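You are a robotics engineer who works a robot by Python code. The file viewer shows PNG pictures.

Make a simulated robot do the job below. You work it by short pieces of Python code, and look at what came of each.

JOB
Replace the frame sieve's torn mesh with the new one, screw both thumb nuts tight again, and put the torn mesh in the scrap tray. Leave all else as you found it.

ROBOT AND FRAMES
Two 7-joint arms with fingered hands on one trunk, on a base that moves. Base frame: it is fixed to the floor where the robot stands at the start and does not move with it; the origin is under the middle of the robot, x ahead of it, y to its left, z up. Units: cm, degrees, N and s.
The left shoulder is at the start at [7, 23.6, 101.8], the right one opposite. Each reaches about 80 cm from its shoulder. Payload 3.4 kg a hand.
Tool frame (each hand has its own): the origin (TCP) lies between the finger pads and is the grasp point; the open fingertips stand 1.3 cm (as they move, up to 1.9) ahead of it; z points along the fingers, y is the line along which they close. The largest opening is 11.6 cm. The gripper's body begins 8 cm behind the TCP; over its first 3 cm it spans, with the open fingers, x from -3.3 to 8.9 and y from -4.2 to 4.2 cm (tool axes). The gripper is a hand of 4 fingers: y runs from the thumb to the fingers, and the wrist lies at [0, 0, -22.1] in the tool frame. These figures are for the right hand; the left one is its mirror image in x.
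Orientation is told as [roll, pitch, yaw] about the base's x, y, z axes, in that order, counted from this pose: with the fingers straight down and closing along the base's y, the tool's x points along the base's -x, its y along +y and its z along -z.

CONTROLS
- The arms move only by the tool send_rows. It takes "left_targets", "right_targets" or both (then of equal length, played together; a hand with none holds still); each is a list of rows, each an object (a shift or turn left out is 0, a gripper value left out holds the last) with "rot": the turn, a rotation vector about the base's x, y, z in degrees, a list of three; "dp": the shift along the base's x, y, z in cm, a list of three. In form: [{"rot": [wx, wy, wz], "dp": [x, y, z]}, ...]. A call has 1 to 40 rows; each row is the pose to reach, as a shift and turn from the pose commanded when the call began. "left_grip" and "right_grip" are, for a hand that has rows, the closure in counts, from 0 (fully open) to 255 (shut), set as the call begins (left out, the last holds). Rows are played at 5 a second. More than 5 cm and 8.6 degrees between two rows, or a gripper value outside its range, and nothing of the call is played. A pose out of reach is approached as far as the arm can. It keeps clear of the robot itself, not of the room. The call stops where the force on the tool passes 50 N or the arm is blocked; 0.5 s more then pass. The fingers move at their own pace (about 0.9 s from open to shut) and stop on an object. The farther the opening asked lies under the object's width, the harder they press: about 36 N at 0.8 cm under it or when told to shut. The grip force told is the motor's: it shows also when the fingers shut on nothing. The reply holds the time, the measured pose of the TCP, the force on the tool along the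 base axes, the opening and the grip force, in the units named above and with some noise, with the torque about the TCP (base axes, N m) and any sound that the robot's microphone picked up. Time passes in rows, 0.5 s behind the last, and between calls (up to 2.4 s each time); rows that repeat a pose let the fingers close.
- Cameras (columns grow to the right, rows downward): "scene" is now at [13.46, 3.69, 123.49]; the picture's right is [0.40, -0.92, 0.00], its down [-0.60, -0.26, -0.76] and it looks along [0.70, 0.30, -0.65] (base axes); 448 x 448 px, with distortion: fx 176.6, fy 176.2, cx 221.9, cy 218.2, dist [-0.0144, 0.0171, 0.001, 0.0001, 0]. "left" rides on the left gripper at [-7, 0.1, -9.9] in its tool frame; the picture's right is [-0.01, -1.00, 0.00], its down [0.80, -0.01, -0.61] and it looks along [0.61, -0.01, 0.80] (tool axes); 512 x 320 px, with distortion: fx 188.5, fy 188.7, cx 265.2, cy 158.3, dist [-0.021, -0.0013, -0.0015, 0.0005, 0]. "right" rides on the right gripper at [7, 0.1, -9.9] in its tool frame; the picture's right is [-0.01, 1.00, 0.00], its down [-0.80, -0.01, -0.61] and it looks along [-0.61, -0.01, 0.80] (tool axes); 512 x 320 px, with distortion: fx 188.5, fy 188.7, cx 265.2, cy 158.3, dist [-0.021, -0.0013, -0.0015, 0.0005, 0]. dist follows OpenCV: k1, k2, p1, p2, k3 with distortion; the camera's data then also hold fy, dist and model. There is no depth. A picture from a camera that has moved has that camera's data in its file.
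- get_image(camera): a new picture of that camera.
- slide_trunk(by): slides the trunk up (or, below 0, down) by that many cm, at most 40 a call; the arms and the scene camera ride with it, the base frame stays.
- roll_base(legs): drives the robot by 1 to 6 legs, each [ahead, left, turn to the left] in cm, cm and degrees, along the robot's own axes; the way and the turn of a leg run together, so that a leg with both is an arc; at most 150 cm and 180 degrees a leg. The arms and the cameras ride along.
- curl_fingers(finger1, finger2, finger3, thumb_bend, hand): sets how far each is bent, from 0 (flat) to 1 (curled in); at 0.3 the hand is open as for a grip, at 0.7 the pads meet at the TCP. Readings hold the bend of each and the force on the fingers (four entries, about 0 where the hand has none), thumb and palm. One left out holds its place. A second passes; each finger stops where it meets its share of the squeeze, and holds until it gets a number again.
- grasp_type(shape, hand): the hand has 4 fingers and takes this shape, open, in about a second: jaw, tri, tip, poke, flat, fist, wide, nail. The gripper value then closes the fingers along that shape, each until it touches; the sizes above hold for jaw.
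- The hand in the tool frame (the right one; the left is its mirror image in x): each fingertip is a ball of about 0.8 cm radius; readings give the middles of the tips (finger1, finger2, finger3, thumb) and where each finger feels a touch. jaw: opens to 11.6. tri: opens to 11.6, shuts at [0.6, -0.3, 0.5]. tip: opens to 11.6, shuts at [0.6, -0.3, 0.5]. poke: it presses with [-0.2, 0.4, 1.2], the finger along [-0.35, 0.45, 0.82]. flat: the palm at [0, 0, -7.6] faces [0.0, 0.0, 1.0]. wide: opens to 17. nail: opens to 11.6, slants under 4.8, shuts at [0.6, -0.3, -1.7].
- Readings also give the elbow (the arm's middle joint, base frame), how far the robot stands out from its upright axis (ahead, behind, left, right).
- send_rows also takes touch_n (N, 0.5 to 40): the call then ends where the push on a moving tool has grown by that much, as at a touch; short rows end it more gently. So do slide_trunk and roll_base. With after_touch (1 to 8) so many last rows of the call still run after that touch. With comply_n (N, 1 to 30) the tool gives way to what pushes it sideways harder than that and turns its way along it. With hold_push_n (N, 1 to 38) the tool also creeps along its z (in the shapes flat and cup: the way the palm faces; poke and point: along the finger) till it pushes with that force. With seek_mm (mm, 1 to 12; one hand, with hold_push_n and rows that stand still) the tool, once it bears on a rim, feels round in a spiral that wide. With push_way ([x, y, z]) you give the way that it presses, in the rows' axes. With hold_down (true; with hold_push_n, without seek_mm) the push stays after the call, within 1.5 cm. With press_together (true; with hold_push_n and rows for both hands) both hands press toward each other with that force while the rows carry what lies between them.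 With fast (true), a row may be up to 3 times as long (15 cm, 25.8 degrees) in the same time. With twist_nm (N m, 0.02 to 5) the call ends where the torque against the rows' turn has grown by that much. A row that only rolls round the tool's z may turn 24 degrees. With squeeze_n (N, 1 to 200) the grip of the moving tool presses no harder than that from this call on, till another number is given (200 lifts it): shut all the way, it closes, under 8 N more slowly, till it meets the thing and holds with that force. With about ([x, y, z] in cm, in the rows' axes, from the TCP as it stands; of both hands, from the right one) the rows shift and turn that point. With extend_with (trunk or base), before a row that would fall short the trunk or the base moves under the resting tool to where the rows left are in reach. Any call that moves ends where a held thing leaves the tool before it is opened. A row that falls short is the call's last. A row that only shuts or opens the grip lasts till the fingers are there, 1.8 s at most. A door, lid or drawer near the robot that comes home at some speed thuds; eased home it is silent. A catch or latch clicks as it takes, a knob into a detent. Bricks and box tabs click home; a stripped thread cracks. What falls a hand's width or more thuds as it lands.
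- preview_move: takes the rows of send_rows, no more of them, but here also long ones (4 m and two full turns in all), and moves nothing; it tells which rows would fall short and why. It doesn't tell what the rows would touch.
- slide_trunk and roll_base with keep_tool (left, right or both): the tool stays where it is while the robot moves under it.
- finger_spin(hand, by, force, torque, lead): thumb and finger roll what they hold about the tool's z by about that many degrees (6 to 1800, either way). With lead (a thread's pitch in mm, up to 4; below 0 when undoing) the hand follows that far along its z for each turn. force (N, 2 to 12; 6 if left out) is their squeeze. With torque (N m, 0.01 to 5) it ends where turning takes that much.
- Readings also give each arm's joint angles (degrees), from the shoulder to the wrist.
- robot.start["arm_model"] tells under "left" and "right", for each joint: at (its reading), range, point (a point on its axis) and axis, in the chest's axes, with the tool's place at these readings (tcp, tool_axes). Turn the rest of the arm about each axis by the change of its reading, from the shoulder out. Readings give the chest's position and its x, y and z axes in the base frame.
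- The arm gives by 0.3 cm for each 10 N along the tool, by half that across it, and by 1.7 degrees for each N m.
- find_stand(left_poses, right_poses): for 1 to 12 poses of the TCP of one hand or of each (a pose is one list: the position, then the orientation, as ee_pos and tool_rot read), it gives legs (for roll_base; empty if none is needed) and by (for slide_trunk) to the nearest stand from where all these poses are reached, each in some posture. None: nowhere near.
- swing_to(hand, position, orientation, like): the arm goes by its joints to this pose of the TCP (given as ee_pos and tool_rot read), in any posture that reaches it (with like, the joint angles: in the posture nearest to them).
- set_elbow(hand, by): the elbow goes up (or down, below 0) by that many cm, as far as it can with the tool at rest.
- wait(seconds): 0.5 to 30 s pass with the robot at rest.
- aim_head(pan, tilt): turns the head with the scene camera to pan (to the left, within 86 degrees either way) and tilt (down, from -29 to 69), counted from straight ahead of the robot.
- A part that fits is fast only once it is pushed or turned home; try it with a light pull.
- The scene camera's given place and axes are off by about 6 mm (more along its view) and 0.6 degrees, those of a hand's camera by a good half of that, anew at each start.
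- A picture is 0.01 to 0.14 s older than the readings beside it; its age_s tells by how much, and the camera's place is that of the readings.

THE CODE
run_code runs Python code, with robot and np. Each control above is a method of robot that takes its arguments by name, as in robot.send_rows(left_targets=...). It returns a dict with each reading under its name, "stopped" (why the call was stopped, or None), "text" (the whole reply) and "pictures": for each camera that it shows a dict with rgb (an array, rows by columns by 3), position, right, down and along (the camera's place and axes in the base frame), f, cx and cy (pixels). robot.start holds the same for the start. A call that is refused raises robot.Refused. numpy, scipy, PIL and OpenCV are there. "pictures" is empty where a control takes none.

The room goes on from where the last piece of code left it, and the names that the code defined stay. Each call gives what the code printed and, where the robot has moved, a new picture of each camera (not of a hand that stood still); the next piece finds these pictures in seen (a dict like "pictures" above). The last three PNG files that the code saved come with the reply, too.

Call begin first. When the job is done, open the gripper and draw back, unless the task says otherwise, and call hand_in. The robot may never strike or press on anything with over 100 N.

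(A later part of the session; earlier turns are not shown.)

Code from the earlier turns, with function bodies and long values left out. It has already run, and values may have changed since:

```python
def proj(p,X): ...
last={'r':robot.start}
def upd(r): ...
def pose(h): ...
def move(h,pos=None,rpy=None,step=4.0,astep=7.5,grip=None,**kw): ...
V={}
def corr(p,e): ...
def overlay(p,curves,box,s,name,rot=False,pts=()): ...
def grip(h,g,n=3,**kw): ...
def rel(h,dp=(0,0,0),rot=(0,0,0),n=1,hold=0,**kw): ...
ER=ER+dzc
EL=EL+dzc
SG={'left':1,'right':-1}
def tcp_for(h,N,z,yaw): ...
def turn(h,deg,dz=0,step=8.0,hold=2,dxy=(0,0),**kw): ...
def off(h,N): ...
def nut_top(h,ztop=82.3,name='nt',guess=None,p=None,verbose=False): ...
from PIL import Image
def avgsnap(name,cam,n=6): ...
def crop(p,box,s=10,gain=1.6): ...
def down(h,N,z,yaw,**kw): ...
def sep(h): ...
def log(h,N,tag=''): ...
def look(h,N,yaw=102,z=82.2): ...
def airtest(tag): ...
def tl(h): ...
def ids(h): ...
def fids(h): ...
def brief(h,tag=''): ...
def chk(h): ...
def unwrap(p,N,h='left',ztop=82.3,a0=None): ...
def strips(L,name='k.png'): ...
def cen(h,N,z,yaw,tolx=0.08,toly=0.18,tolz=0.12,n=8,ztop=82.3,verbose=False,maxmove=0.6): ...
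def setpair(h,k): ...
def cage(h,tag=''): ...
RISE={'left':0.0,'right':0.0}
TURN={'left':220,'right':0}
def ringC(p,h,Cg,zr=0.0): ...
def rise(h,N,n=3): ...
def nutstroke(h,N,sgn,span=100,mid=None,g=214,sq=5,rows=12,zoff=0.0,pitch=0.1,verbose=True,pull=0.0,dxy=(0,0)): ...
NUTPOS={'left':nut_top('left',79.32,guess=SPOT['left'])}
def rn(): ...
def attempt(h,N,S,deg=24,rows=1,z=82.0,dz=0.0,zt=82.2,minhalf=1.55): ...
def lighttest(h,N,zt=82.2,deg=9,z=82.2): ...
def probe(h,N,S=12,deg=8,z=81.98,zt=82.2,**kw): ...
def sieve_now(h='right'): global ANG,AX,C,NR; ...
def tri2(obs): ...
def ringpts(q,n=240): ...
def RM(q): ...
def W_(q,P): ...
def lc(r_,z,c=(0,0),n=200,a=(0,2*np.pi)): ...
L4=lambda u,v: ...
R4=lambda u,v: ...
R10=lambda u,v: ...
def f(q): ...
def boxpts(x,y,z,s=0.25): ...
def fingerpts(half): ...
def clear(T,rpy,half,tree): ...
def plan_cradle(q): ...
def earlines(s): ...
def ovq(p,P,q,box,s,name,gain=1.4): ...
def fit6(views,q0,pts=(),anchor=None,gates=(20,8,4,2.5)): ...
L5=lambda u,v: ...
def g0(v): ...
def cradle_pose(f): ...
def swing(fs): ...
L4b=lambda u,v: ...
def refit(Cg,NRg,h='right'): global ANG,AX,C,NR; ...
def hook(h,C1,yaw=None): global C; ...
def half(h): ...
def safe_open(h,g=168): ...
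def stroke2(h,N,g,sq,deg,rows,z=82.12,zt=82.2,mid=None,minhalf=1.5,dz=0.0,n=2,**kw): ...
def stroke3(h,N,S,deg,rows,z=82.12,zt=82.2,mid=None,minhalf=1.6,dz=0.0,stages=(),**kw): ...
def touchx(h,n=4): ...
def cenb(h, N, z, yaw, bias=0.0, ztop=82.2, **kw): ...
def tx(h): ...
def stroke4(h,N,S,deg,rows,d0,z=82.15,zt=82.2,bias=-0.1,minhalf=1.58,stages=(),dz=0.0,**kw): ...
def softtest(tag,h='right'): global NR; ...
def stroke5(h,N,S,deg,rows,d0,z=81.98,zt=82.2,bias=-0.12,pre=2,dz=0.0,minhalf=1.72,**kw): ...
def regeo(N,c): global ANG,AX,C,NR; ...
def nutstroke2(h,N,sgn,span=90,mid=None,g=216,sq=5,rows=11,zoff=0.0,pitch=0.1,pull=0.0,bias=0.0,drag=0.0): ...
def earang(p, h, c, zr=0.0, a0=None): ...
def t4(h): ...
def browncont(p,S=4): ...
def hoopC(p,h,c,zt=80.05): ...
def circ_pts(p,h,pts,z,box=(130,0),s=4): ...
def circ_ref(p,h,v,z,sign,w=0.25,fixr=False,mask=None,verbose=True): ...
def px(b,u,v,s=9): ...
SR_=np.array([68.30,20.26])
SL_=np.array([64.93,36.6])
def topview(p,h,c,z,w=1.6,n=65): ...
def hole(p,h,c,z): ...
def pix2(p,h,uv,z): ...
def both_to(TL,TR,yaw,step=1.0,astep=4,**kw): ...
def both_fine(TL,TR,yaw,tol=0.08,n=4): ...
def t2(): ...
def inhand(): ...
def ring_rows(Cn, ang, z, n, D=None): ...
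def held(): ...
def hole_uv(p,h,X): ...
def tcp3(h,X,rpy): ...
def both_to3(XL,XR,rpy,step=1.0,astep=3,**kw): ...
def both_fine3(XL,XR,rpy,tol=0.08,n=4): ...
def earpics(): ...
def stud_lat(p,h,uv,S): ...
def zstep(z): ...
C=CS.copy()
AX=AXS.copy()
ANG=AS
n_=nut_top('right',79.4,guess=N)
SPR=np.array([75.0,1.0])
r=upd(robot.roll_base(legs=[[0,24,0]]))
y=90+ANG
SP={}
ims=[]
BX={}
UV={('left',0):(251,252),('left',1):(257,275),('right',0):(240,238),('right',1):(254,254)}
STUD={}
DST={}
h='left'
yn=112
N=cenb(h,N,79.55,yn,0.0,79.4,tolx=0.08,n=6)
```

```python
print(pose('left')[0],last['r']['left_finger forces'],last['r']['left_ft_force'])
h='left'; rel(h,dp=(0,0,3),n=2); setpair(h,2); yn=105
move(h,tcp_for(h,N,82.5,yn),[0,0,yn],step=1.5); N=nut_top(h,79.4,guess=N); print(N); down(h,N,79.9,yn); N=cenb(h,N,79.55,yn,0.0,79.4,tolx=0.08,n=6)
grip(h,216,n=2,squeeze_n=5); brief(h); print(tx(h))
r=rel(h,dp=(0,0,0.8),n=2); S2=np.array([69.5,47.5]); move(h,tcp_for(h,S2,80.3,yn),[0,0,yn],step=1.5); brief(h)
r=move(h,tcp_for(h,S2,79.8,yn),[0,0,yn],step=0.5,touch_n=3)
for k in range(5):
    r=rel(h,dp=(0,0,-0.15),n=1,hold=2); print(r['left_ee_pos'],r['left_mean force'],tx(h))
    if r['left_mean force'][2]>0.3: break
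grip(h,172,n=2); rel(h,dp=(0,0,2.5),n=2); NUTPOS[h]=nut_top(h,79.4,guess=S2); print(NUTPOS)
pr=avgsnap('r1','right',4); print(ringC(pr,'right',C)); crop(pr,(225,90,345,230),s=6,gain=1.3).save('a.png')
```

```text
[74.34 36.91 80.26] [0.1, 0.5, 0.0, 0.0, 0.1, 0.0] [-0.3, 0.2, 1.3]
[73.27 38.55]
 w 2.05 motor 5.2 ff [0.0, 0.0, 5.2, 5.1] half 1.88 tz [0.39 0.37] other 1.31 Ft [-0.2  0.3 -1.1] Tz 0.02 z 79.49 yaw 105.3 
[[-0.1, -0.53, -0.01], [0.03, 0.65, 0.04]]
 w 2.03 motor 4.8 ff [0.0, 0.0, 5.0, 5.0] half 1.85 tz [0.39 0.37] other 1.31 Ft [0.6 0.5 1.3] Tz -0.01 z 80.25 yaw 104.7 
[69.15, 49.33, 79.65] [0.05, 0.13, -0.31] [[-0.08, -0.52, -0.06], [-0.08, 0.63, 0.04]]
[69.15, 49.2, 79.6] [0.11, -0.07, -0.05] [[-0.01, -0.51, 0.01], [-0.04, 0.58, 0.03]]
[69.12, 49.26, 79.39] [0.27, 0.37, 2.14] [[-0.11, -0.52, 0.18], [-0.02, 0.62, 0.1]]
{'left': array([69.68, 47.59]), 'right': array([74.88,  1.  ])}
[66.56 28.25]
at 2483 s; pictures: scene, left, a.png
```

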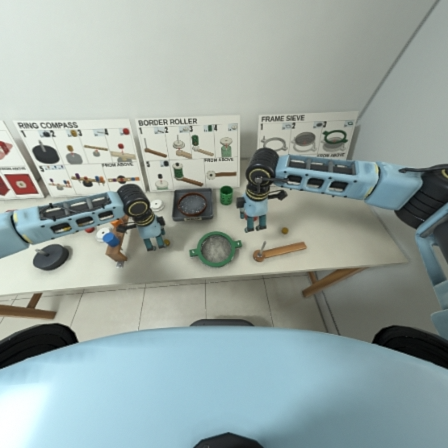

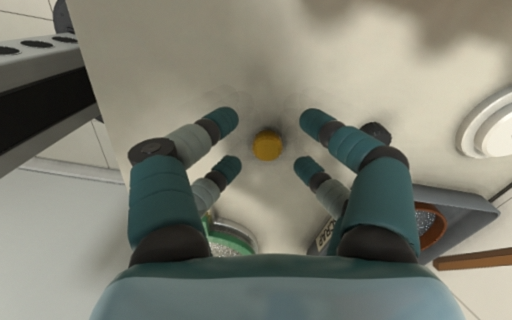

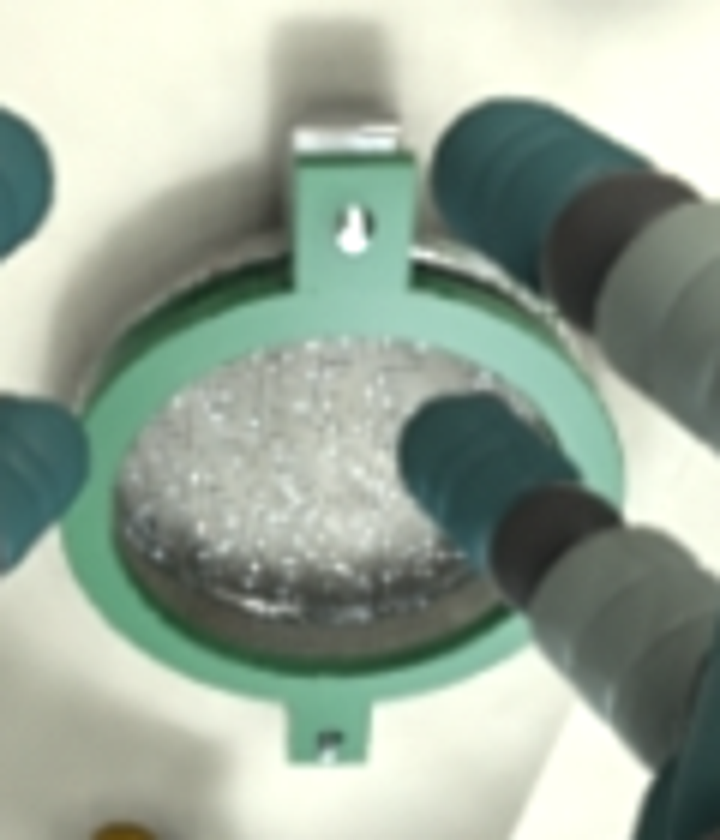

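```python
h='left'; setpair(h,1); y=90+ANG
move(h,tcp_for(h,[67.5,43],84,y),[0,0,y],step=2.5); move(h,tcp_for(h,STUD[h],83.3,y),[0,0,y],step=2); pA=avgsnap('x',h,6)
Q=corr(pA,EL); u=proj(Q,np.array([[*STUD[h],81.1]]))[0]; bA=(int(u[0])-22,int(u[1])-22,int(u[0])+22,int(u[1])+22); cA=ringC(pA,h,C); print(cA)
overlay(Q,[np.c_[cA+DST[h]+lc(0.24,0,n=16)[:,:2],np.full(16,81.35)]],bA,11,'t.png')
N=NUTPOS[h]; yn=97
move(h,tcp_for(h,N,83,yn),[0,0,yn],step=2.5); N=nut_top(h,79.4,guess=N); down(h,N,79.9,yn); N=cenb(h,N,79.55,yn,0.0,79.4,tolx=0.08,n=6); print(N,pose(h)[0])
grip(h,216,n=2,squeeze_n=5); brief(h); print(tx(h)); ZP=pose(h)[0][2]; n_=nut_top(h,79.4,guess=N); NIN=off(h,n_); print('in hand',NIN)
r=rel(h,dp=(0,0,4.3),n=4,hold=1); brief(h); chk(h)
move(h,tcp_for(h,STUD[h],83.6,y),[0,0,y],step=1.5,astep=4); chk(h)
def tcp_xy(h): P_,R_=pose(h); return (P_+R_@np.array([SG[h]*1.9,0,0.45]))[:2]
def nut_vs_stud(h):
    p=avgsnap('k',h,4); zt=79.4+pose(h)[0][2]-ZP; n_=nut_top(h,zt,p=p,guess=tcp_xy(h)); c=ringC(p,h,C); return n_,c+DST[h],off(h,n_)
print(nut_vs_stud(h),STUD[h]); crop(V['k'],(205,60,325,200),s=6,gain=1.3).save('a.png')
```

```text
[66.57 28.62]
[69.69 47.58] [70.1  45.66 79.52]
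 w 2.05 motor 4.4 ff [4.2, 4.1, 0.1, 0.0] half 1.95 tz [0.41 0.45] other 1.09 Ft [-0.9 -0.3  0.6] Tz 0.0 z 79.51 yaw 96.9 
[[0.18, -0.62, -0.02], [0.15, 0.68, -0.05]]
in hand [0.05 0.24]
 w 1.95 motor 2.9 ff [2.6, 2.7, 0.1, 0.0] half 1.85 tz [0.52 0.48] other 1.41 Ft [-0.3 -0.   0.4] Tz -0.02 z 83.98 yaw 96.9 
(array([65.05, 36.39]), array([65.07, 36.44]), array([ 0.18, -0.04])) [64.93 36.61]
at 2498 s; pictures: scene, left, t.png, a.png
```

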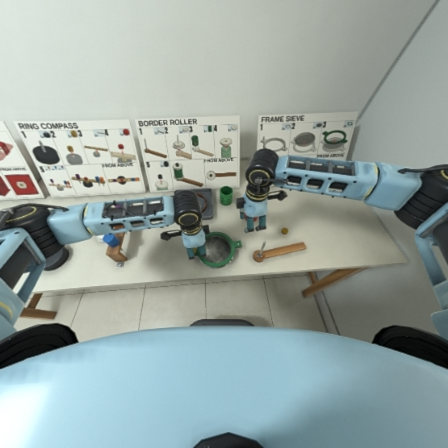

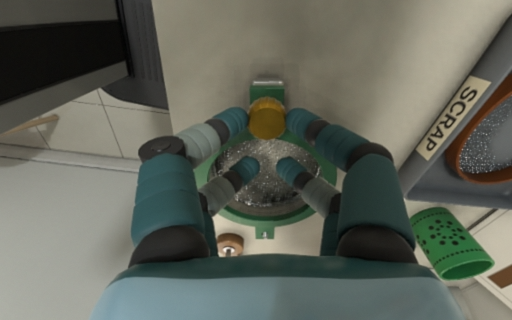

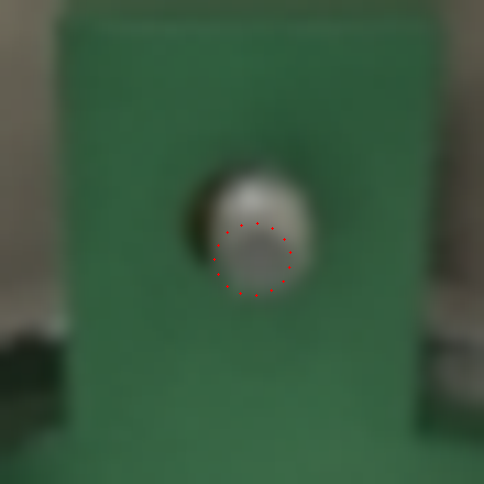

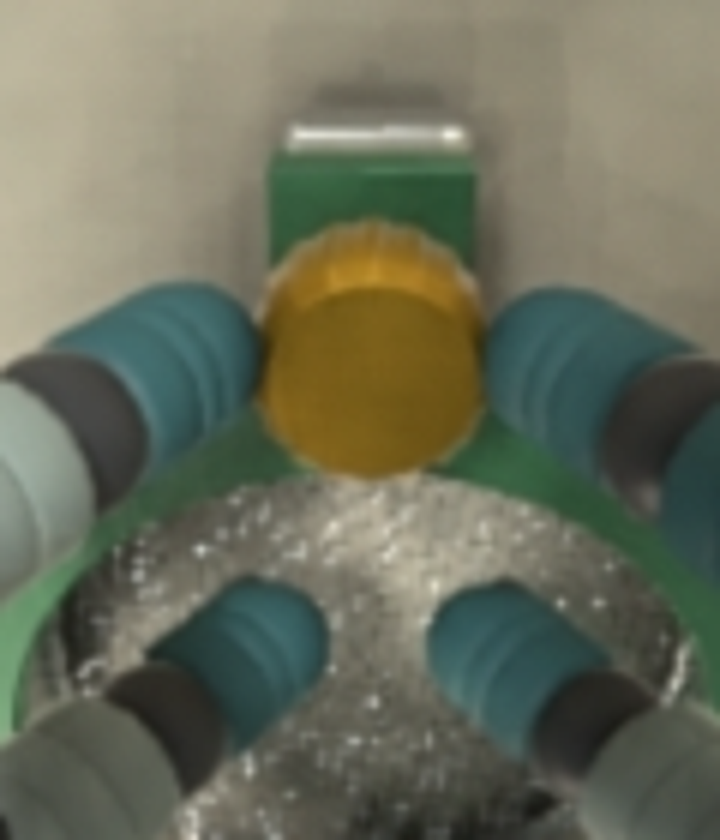

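```python
def place_steps(h,zs,fmax=0.6):
    for z in zs:
        n_,t_,o=nut_vs_stud(h); d=t_-n_; dz=z-pose(h)[0][2]
        r=upd(robot.send_rows(**{h+'_targets':[{'dp':[*d,dz*0.5]}]+[{'dp':[*d,dz]}]*3})); n_,t_,o=nut_vs_stud(h)
        print(round(pose(h)[0][2],2),'err',(n_-t_).round(2),'off',o,'F',r[h+'_mean force'],[r[h+'_finger forces'][i] for i in fids(h)],tx(h),r['stopped'] or '')
        if r[h+'_mean force'][2]>fmax: break
    return r
r=place_steps('left',(83.3,83.1,82.95,82.8,82.65,82.5))
crop(V['k'],(205,60,325,200),s=6,gain=1.3).save('a.png'); print(r['text'][-300:])
```

```text
83.14 err [-0.1  -0.07] off [0.15 0.13] F [-0.05, 0.28, -0.41] [2.5, 2.7] [[0.17, -0.54, -0.05], [0.16, 0.53, 0.02]] 
83.29 err [0.05 0.08] off [-0.01  0.08] F [-0.74, -0.15, -0.58] [2.6, 2.7] [[0.13, -0.54, -0.09], [0.19, 0.56, 0.01]] 
83.11 err [0.04 0.11] off [0.01 0.14] F [-0.26, -0.37, -0.69] [2.6, 2.6] [[0.1, -0.57, -0.05], [0.19, 0.6, 0.05]] 
82.78 err [-0.08  0.07] off [-0.02  0.09] F [0.12, 0.39, 0.98] [2.6, 3.0] [[0.18, -0.6, -0.03], [0.19, 0.61, 0.0]] 
avel left (down, up): [-71.0, 23.0]
robot x, y, heading: [26.65, 26.23, -0.5]
stands out: [50.9, 26.3, 43.3, 42.4]
chest position: [27.26, 26.29, 120.56]
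chest axes: [[1.0, -0.0094, -0.0028], [0.0094, 1.0, -0.0001], [0.0028, 0.0, 1.0]]
head pan, tilt: [0.1, 55.0]
stops so far: 2, the hardest at 88 N
at 2502 s; pictures: scene, left, a.png
```

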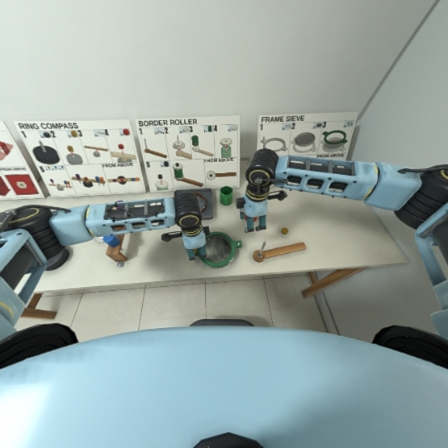

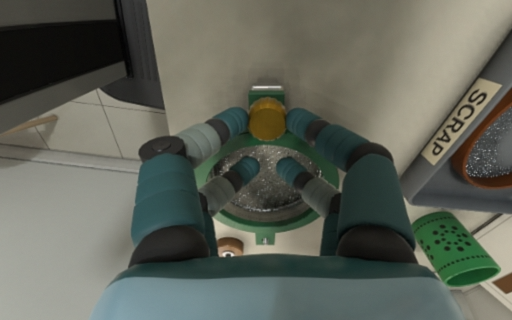

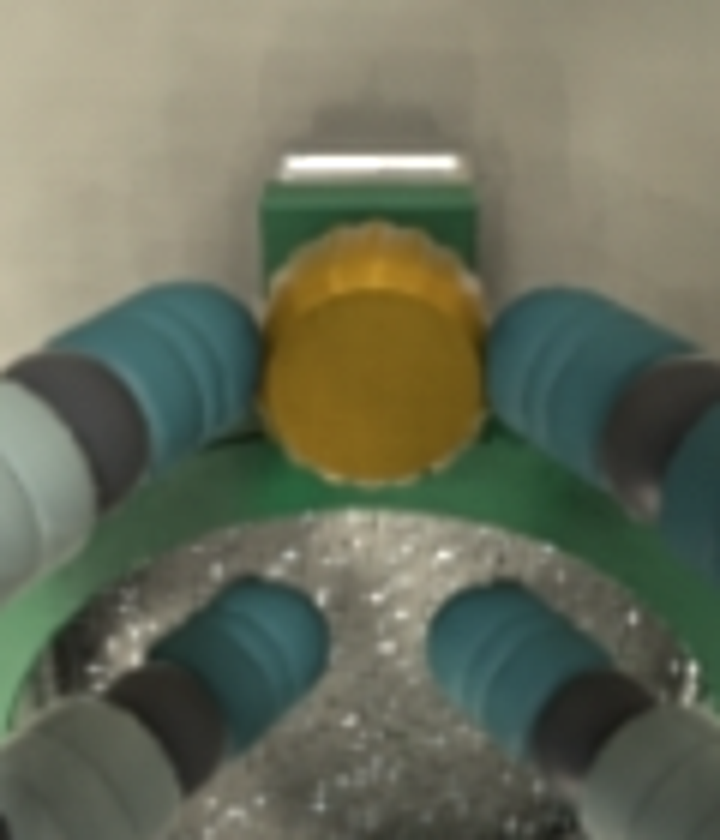

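```python
h='left'
r=turn(h,-55,dz=-0.05,step=7,hold=2); brief(h,'turned'); print(r.get('left_mean force'),tx(h),r['text'][-120:])
p0=avgsnap('k',h,2)
r=rel(h,dp=(0,0,0.45),n=2,hold=3); brief(h,'pull'); print(r.get('left_mean force'),tx(h)); p1=avgsnap('k',h,2)
r=rel(h,dp=(0,0,-0.45),n=2,hold=2); brief(h,'back'); print(r.get('left_mean force'))
Image.fromarray(np.hstack([np.array(crop(p,(205,60,325,200),s=4,gain=1.3)) for p in (p0,p1)])).save('a.png')
```

```text
turned w 2.01 motor 5.5 ff [3.6, 4.8, 0.0, 0.0] half 1.82 tz [0.52 0.46] other 1.12 Ft [ 0.6 -0.5 -1.3] Tz -0.01 z 82.62 yaw 46.5 
[0.23, -1.09, 0.93] [[0.02, -0.58, 0.0], [0.25, 0.51, -0.08]] 0.0029], [0.0094, 1.0, 0.0002], [0.0029, -0.0002, 1.0]]
head pan, tilt: [0.1, 55.0]
stops so far: 2, the hardest at 88 N
pull w 2.01 motor 5.0 ff [3.7, 4.0, 0.0, 0.0] half 1.82 tz [0.52 0.46] other 1.12 Ft [-0.  -1.2  2.6] Tz 0.01 z 83.17 yaw 46.8 
[-0.18, -0.45, -2.07] [[0.12, -0.54, -0.05], [0.28, 0.51, -0.11]]
back w 1.96 motor 4.7 ff [4.7, 4.2, 0.1, 0.0] half 1.82 tz [0.52 0.46] other 1.05 Ft [-1.   0.4 -0.7] Tz 0.02 z 82.62 yaw 46.8 
[0.38, 0.28, 0.16]
at 2507 s; pictures: scene, left, a.png
```

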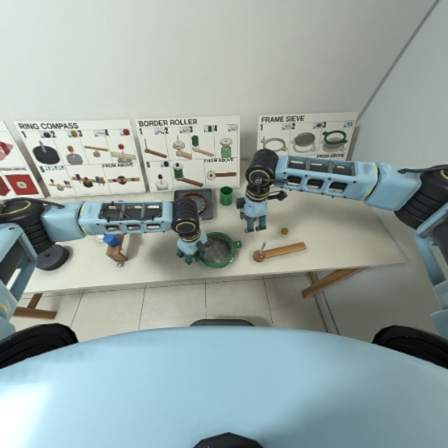

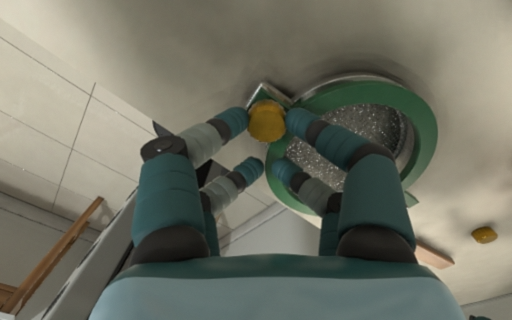

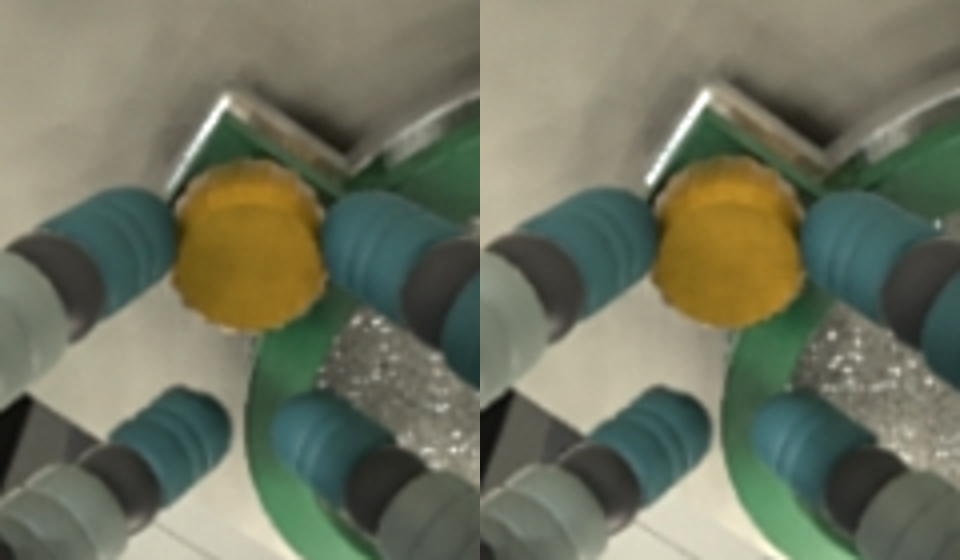

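```python
grip('left',168,n=1); RISE['left']=0.47; TURN['left']=-55; NL=nut_top('left',82.6,guess=tcp_xy('left')); print(NL)
def regeoL(N,c):
    global C,NL,AX,ANG
    C=c; NL=N; AX=(NL-C)/np.linalg.norm(NL-C); ANG=np.degrees(np.arctan2(-AX[0],AX[1]))
for k in range(7):
    NL,dz,o,c=nutstroke2('left',NL,-1,span=100,rows=12,mid=90+ANG,bias=-0.1); regeoL(NL,c); RISE['left']-=0.027
print(ANG)
```

```text
[64.75 36.6 ]
turn -155 ff [4.7, 4.1]->[4.0, 5.2] half 1.92->1.86 tx0 0.07 off [-0.03  0.04] Tz -0.03 rise 0.51 N [64.8  36.84] C [66.49 28.69]  
turn -255 ff [4.8, 4.7]->[4.7, 5.2] half 1.85->1.83 tx0 0.01 off [-0.19  0.12] Tz 0.01 rise 0.45 N [64.65 36.94] C [66.32 28.77]  
turn -355 ff [4.8, 4.8]->[5.1, 4.5] half 1.89->1.83 tx0 -0.07 off [-0.26 -0.12] Tz 0.04 rise 0.42 N [64.84 37.08] C [66.38 28.88]  
turn -455 ff [4.5, 4.0]->[3.9, 4.5] half 1.89->1.85 tx0 -0.01 off [-0.1 -0.2] Tz -0.01 rise 0.39 N [65.03 37.12] C [66.45 28.9 ]  
turn -556 ff [4.9, 4.3]->[4.6, 4.3] half 1.78->1.85 tx0 -0.08 off [-0.1   0.09] Tz 0.03 rise 0.29 N [65.01 37.04] C [66.44 28.78]  
turn -656 ff [4.7, 4.2]->[4.2, 4.6] half 1.90->1.89 tx0 0.09 off [ 0.01 -0.02] Tz 0.03 rise 0.32 N [64.94 37.09] C [66.35 28.86]  
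turn -756 ff [5.1, 5.1]->[5.3, 5.0] half 1.79->1.81 tx0 -0.11 off [-0.44  0.03] Tz 0.02 rise 0.26 N [65.27 37.42] C [66.36 29.12]  
7.479965676261138
at 2585 s; pictures: scene, left
```

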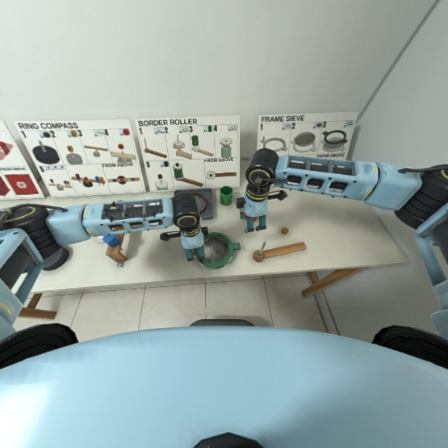

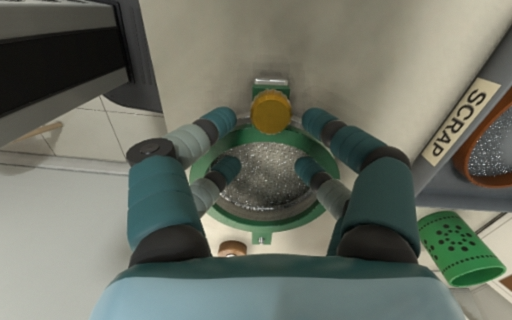

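```python
move('right',[73,10,94],[0,0,96],step=3)
rel('left',dp=(0,0,2.5),n=2)
hook('left',[68.3,29.6]); setpair('left',2); move('left',[67.5,44,88],[0,0,100],step=2.5)
h='right'; setpair(h,1); move(h,[71,22,92],[0,0,97],step=3); move(h,[70,23,87],[0,0,97],step=2)
pr=avgsnap('r1',h,4); c=ringC(pr,h,C); c=ringC(pr,h,c); a_=earang(pr,h,c)[0]; print(c,a_); C=c; ANG=a_; AX=np.array([-np.sin(np.radians(ANG)),np.cos(np.radians(ANG))]); y=90+ANG
S=C-8.3*AX; SP[h]=[]
for sh in (-3.2,0):
    move(h,tcp_for(h,S-sh*AX,83.3,y),[0,0,y],step=1.5); SP[h].append(avgsnap('x',h,6))
row=[]
for k,p in enumerate(SP[h]):
    Q=corr(p,ER); u=proj(Q,np.array([[*S,81.1]]))[0]; b=(int(u[0])-22,int(u[1])-22,int(u[0])+22,int(u[1])+22); BX[h,k]=b; row.append(np.array(crop(p,b,s=11,gain=1.0)))
Image.fromarray(np.hstack(row)).save('t.png')
```

```text
yaw 194.03990336410348 pair 2
None [-0.9, -0.8, 0.3]
[68.12 29.4 ] 10.955586286006309
at 2610 s; pictures: scene, right, left, t.png
```

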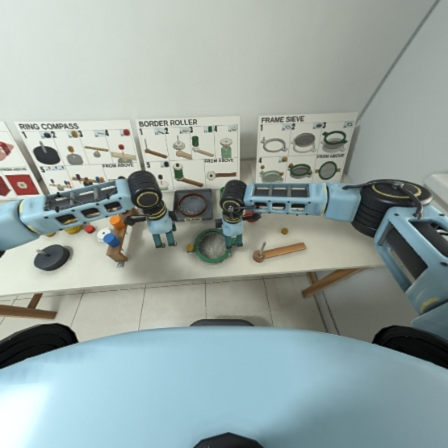

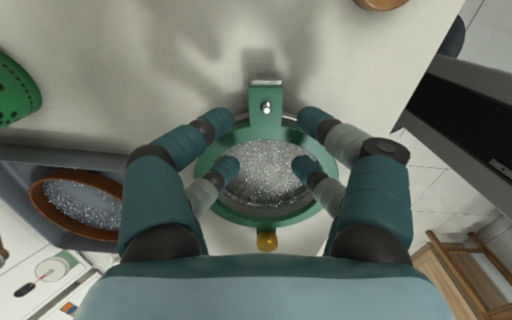

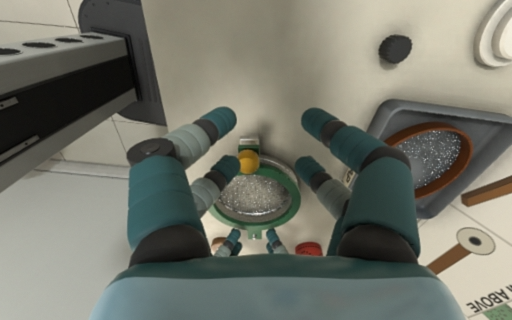

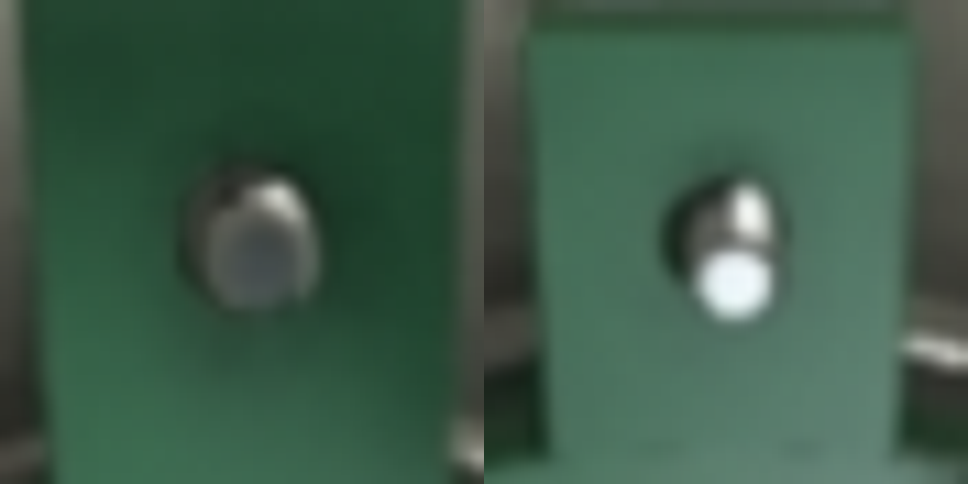

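```python
h='right'; UV[h,0]=(259,263); UV[h,1]=(250,284)
P_=[pix2(SP[h][k],h,px(BX[h,k],*UV[h,k],11),81.35) for k in (0,1)]; c_=[ringC(SP[h][k],h,C) for k in (0,1)]; print(P_,[(a-b).round(2) for a,b in zip(P_,c_)])
STUD[h]=np.mean(P_,0); DST[h]=P_[1]-c_[1]
rel(h,dp=(2,0,6),n=3); N=NUTPOS[h]; yn=92
move(h,[74,16,89.5],[0,0,yn],step=3); move(h,tcp_for(h,N,89,yn),[0,0,yn],step=3); move(h,tcp_for(h,N,82,yn),[0,0,yn],step=2); N=nut_top(h,79.4,guess=N); print(N)
down(h,N,79.9,yn); N=cenb(h,N,79.55,yn,-0.1,79.4,tolx=0.08,n=6); print(N,pose(h)[0])
grip(h,216,n=2,squeeze_n=5); brief(h); print(tx(h)); ZP=pose(h)[0][2]; print('in hand',off(h,nut_top(h,79.4,guess=N)))
r=move(h,[74,3,89],[0,0,yn],step=2); chk(h); move(h,[73,23,89],[0,0,yn],step=3); chk(h)
move(h,tcp_for(h,STUD[h],83.6,y),[0,0,y],step=1.5,astep=4); chk(h); print(nut_vs_stud(h),STUD[h])
r=place_steps(h,(83.3,83.1,82.95,82.8,82.65,82.5))
crop(V['k'],(205,60,325,200),s=6,gain=1.3).save('a.png')
```

```text
[array([69.68, 21.25]), array([69.67, 21.35])] [array([ 1.5 , -8.15]), array([ 1.61, -7.85])]
[74.94  0.98]
[74.85  1.  ] [74.79  2.84 79.45]
 w 1.97 motor 4.8 ff [4.6, 4.7, 0.0, 0.1] half 1.84 tz [0.51 0.5 ] other 1.23 Ft [-0.2 -0.6  0.1] Tz -0.02 z 79.46 yaw 92.1 
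[[0.05, -0.61, -0.02], [0.04, 0.57, -0.07]]
in hand [-0.14 -0.04]
(array([69.78, 20.97]), array([69.8 , 21.39]), array([0.12, 0.  ])) [69.68 21.3 ]
83.25 err [-0.09 -0.  ] off [-0.1  -0.12] F [-0.26, -0.06, -0.09] [4.4, 4.5] [[-0.08, -0.53, 0.0], [-0.02, 0.62, -0.01]] 
83.09 err [0.03 0.2 ] off [-0.15  0.07] F [-0.16, -0.01, -0.49] [4.6, 4.7] [[0.01, -0.65, 0.07], [-0.11, 0.65, -0.03]] 
82.81 err [-0.07 -0.08] off [-0.23  0.2 ] F [0.22, -0.2, -0.23] [4.4, 4.8] [[-0.01, -0.67, 0.02], [-0.02, 0.57, 0.01]] 
82.99 err [ 0.04 -0.14] off [-0.1  0.1] F [-0.43, -0.41, -0.89] [4.8, 4.4] [[0.0, -0.65, 0.01], [0.04, 0.74, 0.01]] 
82.64 err [-0.03 -0.04] off [-0.13  0.12] F [0.12, -1.4, 0.79] [4.8, 4.7] [[0.07, -0.61, 0.01], [0.09, 0.7, -0.08]]
at 2630 s; pictures: scene, right, a.png
```

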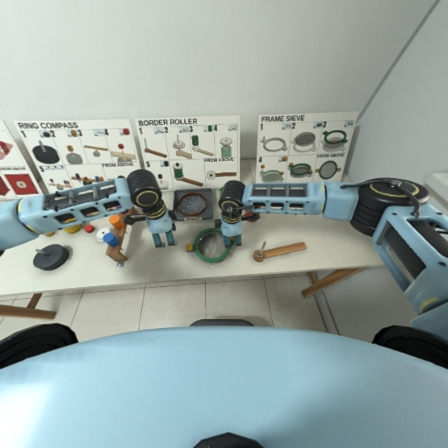

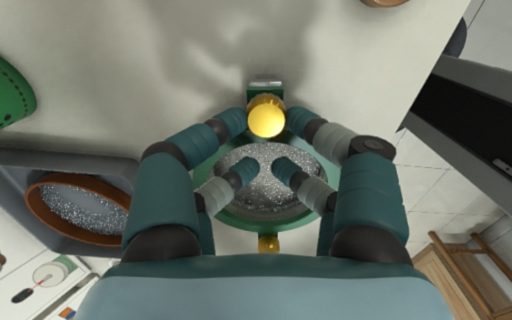

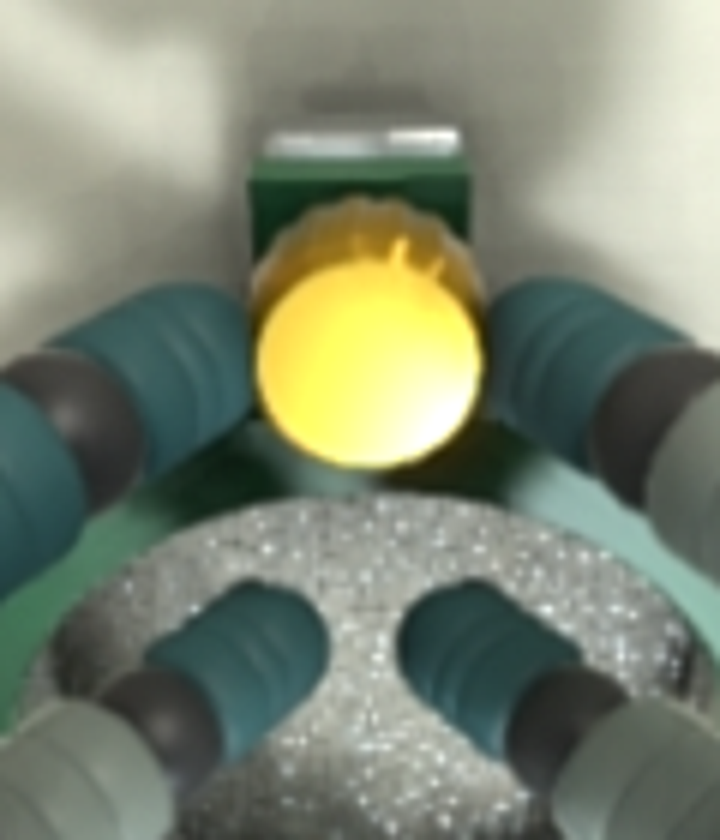

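```python
r=turn(h,-50,dz=-0.05,step=7,hold=2); brief(h,'turned'); print(r.get('right_mean force'),tx(h))
r=rel(h,dp=(0,0,0.45),n=2,hold=3); brief(h,'pull'); print(r.get('right_mean force'),tx(h)); ENG=r['right_mean force'][2]<-1.3
r=rel(h,dp=(0,0,-0.45),n=2,hold=2); brief(h,'back'); print(r.get('right_mean force'))
if ENG:
    grip(h,168,n=1); RISE[h]=0.47; TURN[h]=-50; NR=nut_top(h,82.6,guess=tcp_xy(h))
    for k in range(7):
        NR,dz,o,c=nutstroke2(h,NR,-1,span=90,rows=11,mid=90+ANG-5,bias=-0.1); regeo(NR,c); RISE[h]-=0.024
    print(ANG)
```

```text
turned w 1.95 motor 4.6 ff [5.2, 5.5, 0.0, 0.0] half 1.84 tz [0.47 0.38] other 1.23 Ft [ 1.5 -1.1 -2.2] Tz 0.03 z 82.68 yaw 50.7 
[-0.92, -0.76, 2.77] [[-0.08, -0.68, 0.02], [0.11, 0.53, 0.1]]
pull w 1.89 motor 5.1 ff [4.6, 4.4, 0.0, 0.0] half 1.89 tz [0.47 0.49] other 1.23 Ft [-0.4  0.2  1.7] Tz 0.01 z 82.90 yaw 50.9 
[0.15, -0.34, -1.33] [[-0.06, -0.67, 0.04], [0.1, 0.59, -0.02]]
back w 1.89 motor 5.0 ff [5.0, 5.6, 0.0, 0.1] half 1.89 tz [0.47 0.49] other 1.23 Ft [ 1.1 -0.2 -3.1] Tz 0.01 z 82.61 yaw 50.9 
[0.83, -0.3, 1.85]
turn -140 ff [3.8, 4.8]->[5.0, 5.4] half 1.87->1.87 tx0 -0.01 off [0.15 0.2 ] Tz 0.06 rise 0.70 N [69.65 21.57] C [68.08 29.62]  
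turn -231 ff [4.6, 5.1]->[4.7, 4.9] half 1.89->1.89 tx0 -0.02 off [-0.17  0.12] Tz 0.03 rise 0.70 N [69.91 21.71] C [68.33 29.75]  
turn -321 ff [4.3, 5.0]->[5.2, 4.5] half 1.92->1.83 tx0 -0.01 off [-0.12  0.09] Tz 0.03 rise 0.66 N [69.74 21.54] C [68.16 29.59]  
turn -411 ff [4.1, 4.6]->[4.4, 4.3] half 1.80->1.82 tx0 -0.11 off [-0.2  -0.18] Tz 0.03 rise 0.60 N [69.88 21.45] C [68.3  29.52]  
turn -501 ff [4.3, 3.9]->[4.2, 4.3] half 1.84->1.84 tx0 0.0 off [-0.07 -0.02] Tz 0.01 rise 0.59 N [70.08 21.6 ] C [68.44 29.64]  
turn -591 ff [4.3, 4.5]->[5.0, 5.0] half 1.86->1.88 tx0 0.04 off [0.04 0.01] Tz 0.03 rise 0.58 N [69.95 21.26] C [68.39 29.31]  
turn -681 ff [4.5, 4.1]->[2.9, 2.1] half 1.91->1.82 tx0 -0.04 off [-0.53  0.04] Tz 0.02 rise 0.55 N [70.44 21.7 ] C [68.64 29.7 ]  
12.676592470437532
at 2708 s; pictures: scene, right
```

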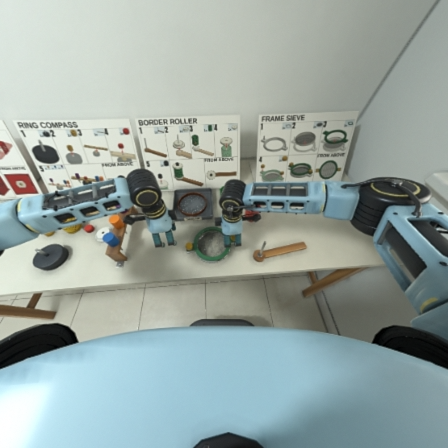

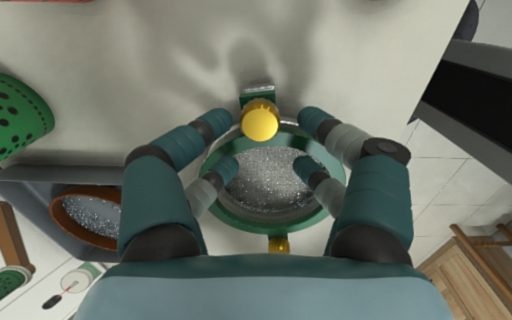

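```python
U=[]
for k in range(9):
    NR,dz,o,c=nutstroke2('right',NR,-1,span=90,rows=11,mid=90+ANG-5,bias=-0.07); regeo(NR,c); RISE['right']=max(0.0,RISE['right']-0.024); U.append(unwrap(V['k'],NR,'right',82.2+RISE['right'])[20:70])
strips([u*0.8 for u in U]); print(ANG,RISE)
```

```text
turn -770 ff [5.1, 5.2]->[4.8, 5.5] half 1.90->1.85 tx0 -0.03 off [-0.04  0.2 ] Tz 0.03 rise 0.52 N [70.39 21.66] C [68.62 29.68]  
turn -861 ff [4.4, 4.2]->[4.5, 4.3] half 1.89->1.89 tx0 -0.08 off [ 0.26 -0.18] Tz 0.0 rise 0.55 N [70.52 21.85] C [68.69 29.83]  
turn -950 ff [5.0, 5.6]->[5.3, 4.9] half 1.82->1.82 tx0 -0.04 off [-0.14  0.28] Tz -0.01 rise 0.49 N [70.8  21.74] C [68.89 29.71]  
turn -1040 ff [4.4, 5.1]->[4.9, 4.7] half 1.85->1.87 tx0 -0.05 off [0.01 0.07] Tz 0.04 rise 0.50 N [70.56 21.78] C [68.78 29.76]  
turn -1131 ff [4.5, 4.6]->[5.1, 5.3] half 1.87->1.90 tx0 0.04 off [-0.24 -0.02] Tz 0.0 rise 0.42 N [70.62 21.94] C [68.77 29.95]  
turn -1221 ff [4.3, 4.2]->[2.9, 2.3] half 1.84->1.91 tx0 -0.06 off [-0.3   0.06] Tz 0.0 rise 0.39 N [71.03 22.  ] C [69.06 29.97]  
turn -1311 ff [4.1, 4.8]->[4.1, 4.1] half 1.96->1.96 tx0 0.04 off [-0.01  0.15] Tz -0.01 rise 0.42 N [70.91 22.01] C [69.02 29.97]  
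turn -1400 ff [4.7, 4.9]->[5.1, 4.6] half 1.85->1.85 tx0 -0.08 off [-0.1   0.08] Tz -0.01 rise 0.38 N [71.04 21.96] C [69.01 29.9 ]  
turn -1490 ff [4.9, 5.4]->[5.3, 5.3] half 1.86->1.83 tx0 -0.01 off [-0.14  0.02] Tz 0.02 rise 0.27 N [71.28 22.04] C [69.18 30.01]  
14.754461191155883 {'left': 0.2809999999999998, 'right': 0.08599999999999983}
at 2803 s; pictures: scene, right, k.png
```

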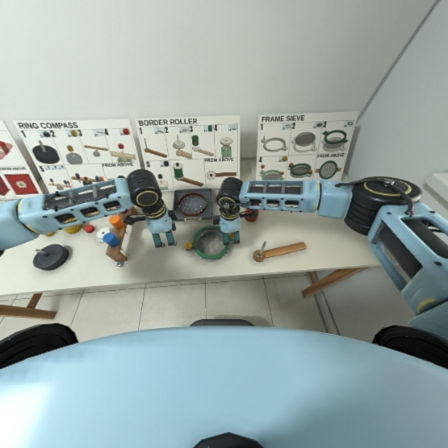

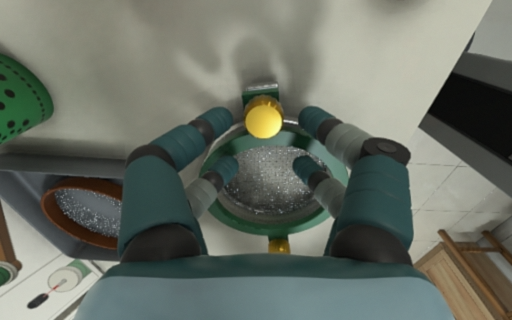

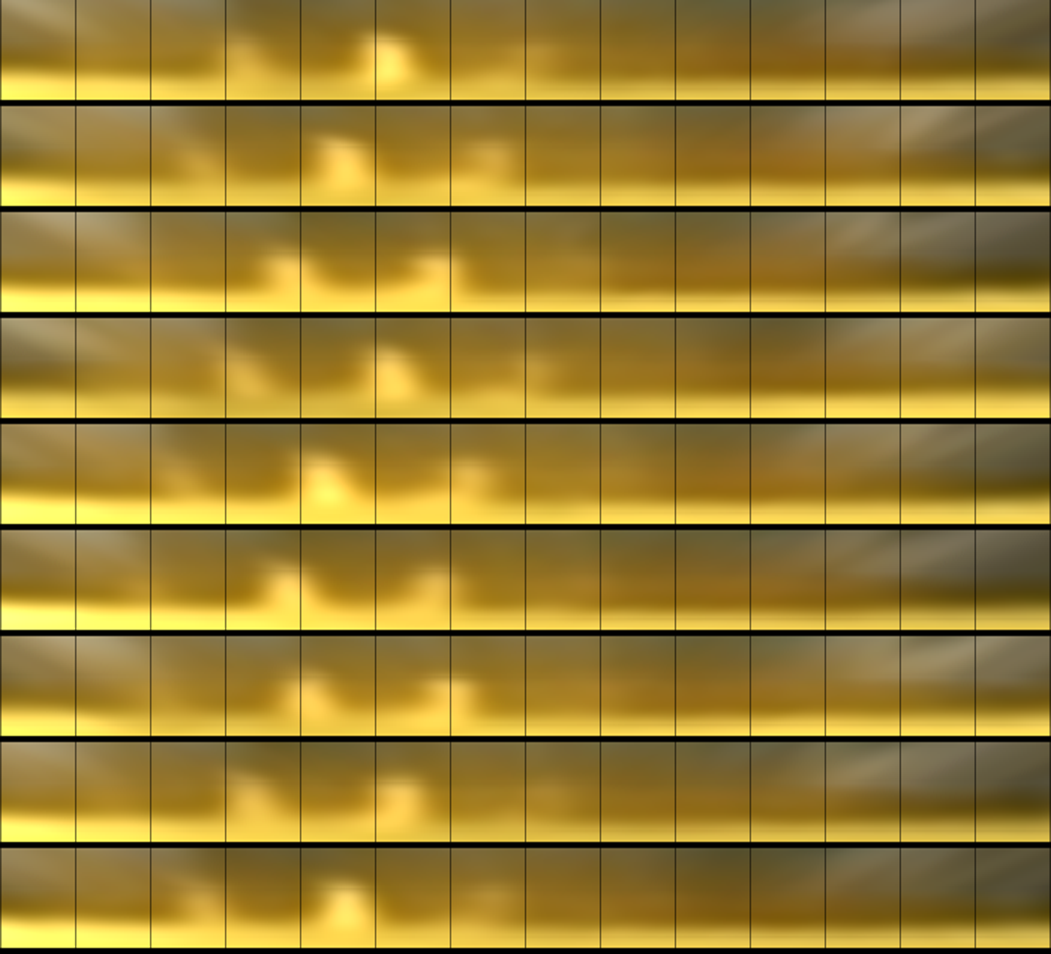

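```python
U=U[-1:]
for k in range(5):
    NR,dz,o,c=nutstroke2('right',NR,-1,span=90,rows=11,mid=90+ANG-5,bias=-0.07); a0=ANG; regeo(NR,c); RISE['right']=max(0.0,RISE['right']-0.024); U.append(unwrap(V['k'],NR,'right',82.2+RISE['right'])[20:70])
    if abs(ANG-a0)>4: print('sieve turned',a0,ANG); break
strips([u*0.8 for u in U]); print(ANG,RISE)
```

```text
turn -1580 ff [4.7, 5.6]->[5.3, 5.4] half 1.83->1.83 tx0 -0.1 off [-0.12  0.08] Tz 0.06 rise 0.23 N [71.25 22.36] C [69.32 30.39]  
turn -1656 ff [4.7, 4.7]->[0.1, 0.0] half 1.90->1.81 tx0 0.03 off [-1.9   0.19] Tz 0.0 rise 0.37 N [72.08 23.55] C [69.94 31.39]  stopped in row 11 (right hand): the held thing left the tool
turn -1688 ff [3.0, 2.3]->[0.0, 0.0] half 1.75->1.72 tx0 -0.24 off None Tz -0.01 rise 0.20 N [71.47 24.72] C [69.38 32.67]  stopped in row 6 (right hand): the held thing left the tool;
turn -1778 ff [3.8, 4.3]->[0.5, 0.9] half 1.88->1.43 tx0 -0.07 off [ 1.29 -0.3 ] Tz 0.02 rise 0.14 N [70.7  23.44] C [69.26 31.59]  
sieve turned 14.725836315444743 10.045637881431963
10.045637881431963 {'left': 0.2809999999999998, 'right': 0.0}
at 2844 s; pictures: scene, right, k.png
```

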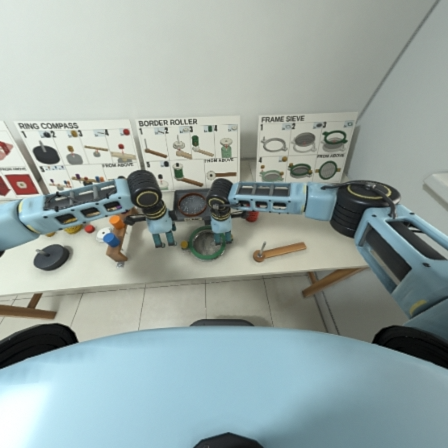

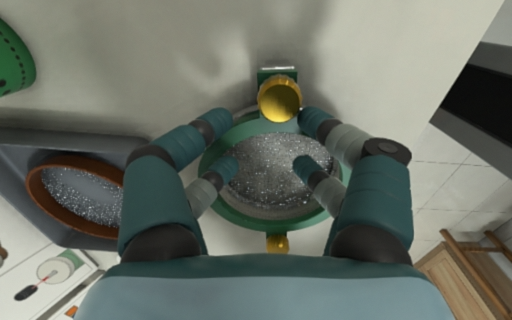

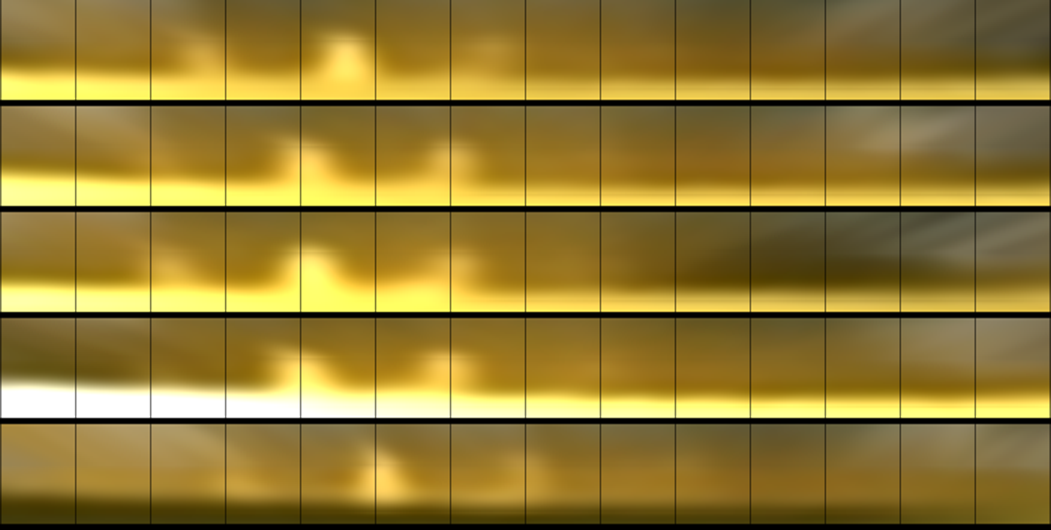

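```python
rel('right',dp=(0,0,4),n=2); move('right',[72,17,90],[0,0,98],step=2.5)
h='left'; setpair(h,1); y=90+ANG; NL=C+8.3*AX
move(h,tcp_for(h,NL,85,y),[0,0,y],step=2); NL=nut_top(h,82.4,guess=NL); print(NL); down(h,NL,82.8,y); dz,NL,c=rise(h,NL); regeoL(NL,c); print(dz,ANG)
U=[]
for k in range(8):
    NL,dz,o,c=nutstroke2(h,NL,-1,span=90,rows=11,mid=90+ANG,bias=-0.08); a0=ANG; regeoL(NL,c); RISE[h]=max(0,RISE[h]-0.025); U.append(unwrap(V['k'],NL,h,82.15+RISE[h])[20:70])
    if o is None or abs(o[0])>0.9: break
strips([u*1.0 for u in U]); print(ANG,RISE)
```

```text
[67.6  39.91]
0.13132262731966193 11.658961644943062
turn -846 ff [4.3, 3.9]->[4.2, 4.0] half 1.89->1.92 tx0 -0.1 off [-0.3  -0.05] Tz 0.04 rise 0.10 N [67.78 39.87] C [69.39 31.57]  
turn -936 ff [4.4, 4.9]->[4.3, 4.7] half 1.92->1.88 tx0 0.03 off [-0.01 -0.01] Tz 0.0 rise 0.12 N [67.7  39.93] C [69.26 31.65]  
turn -1027 ff [4.7, 4.1]->[4.7, 4.6] half 1.90->1.85 tx0 0.01 off [-0.08 -0.13] Tz 0.04 rise 0.09 N [67.76 39.95] C [69.31 31.66]  
turn -1117 ff [4.0, 4.8]->[4.5, 4.8] half 1.86->1.85 tx0 0.04 off [-0.14  0.07] Tz 0.04 rise 0.08 N [67.58 39.9 ] C [69.12 31.62]  
turn -1207 ff [4.6, 4.2]->[3.0, 3.4] half 1.84->1.90 tx0 0.07 off [ 0.18 -0.  ] Tz 0.06 rise 0.06 N [67.57 39.74] C [69.13 31.47]  
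turn -1297 ff [4.5, 5.5]->[5.1, 5.2] half 1.96->1.96 tx0 -0.06 off [-0.2  -0.02] Tz 0.05 rise 0.10 N [67.4  40.14] C [68.83 31.88]  
turn -1387 ff [4.5, 3.8]->[4.2, 4.5] half 1.93->1.86 tx0 0.1 off [-0.08  0.07] Tz 0.06 rise 0.09 N [67.4  40.29] C [68.63 32.01]  
turn -1477 ff [4.7, 4.3]->[4.8, 5.0] half 1.86->1.86 tx0 0.06 off [-0.01  0.04] Tz 0.04 rise 0.08 N [67.52 40.31] C [68.64 32.03]  
7.7468640426569895 {'left': 0.08099999999999982, 'right': 0.0}
at 2927 s; pictures: scene, right, left, k.png
```

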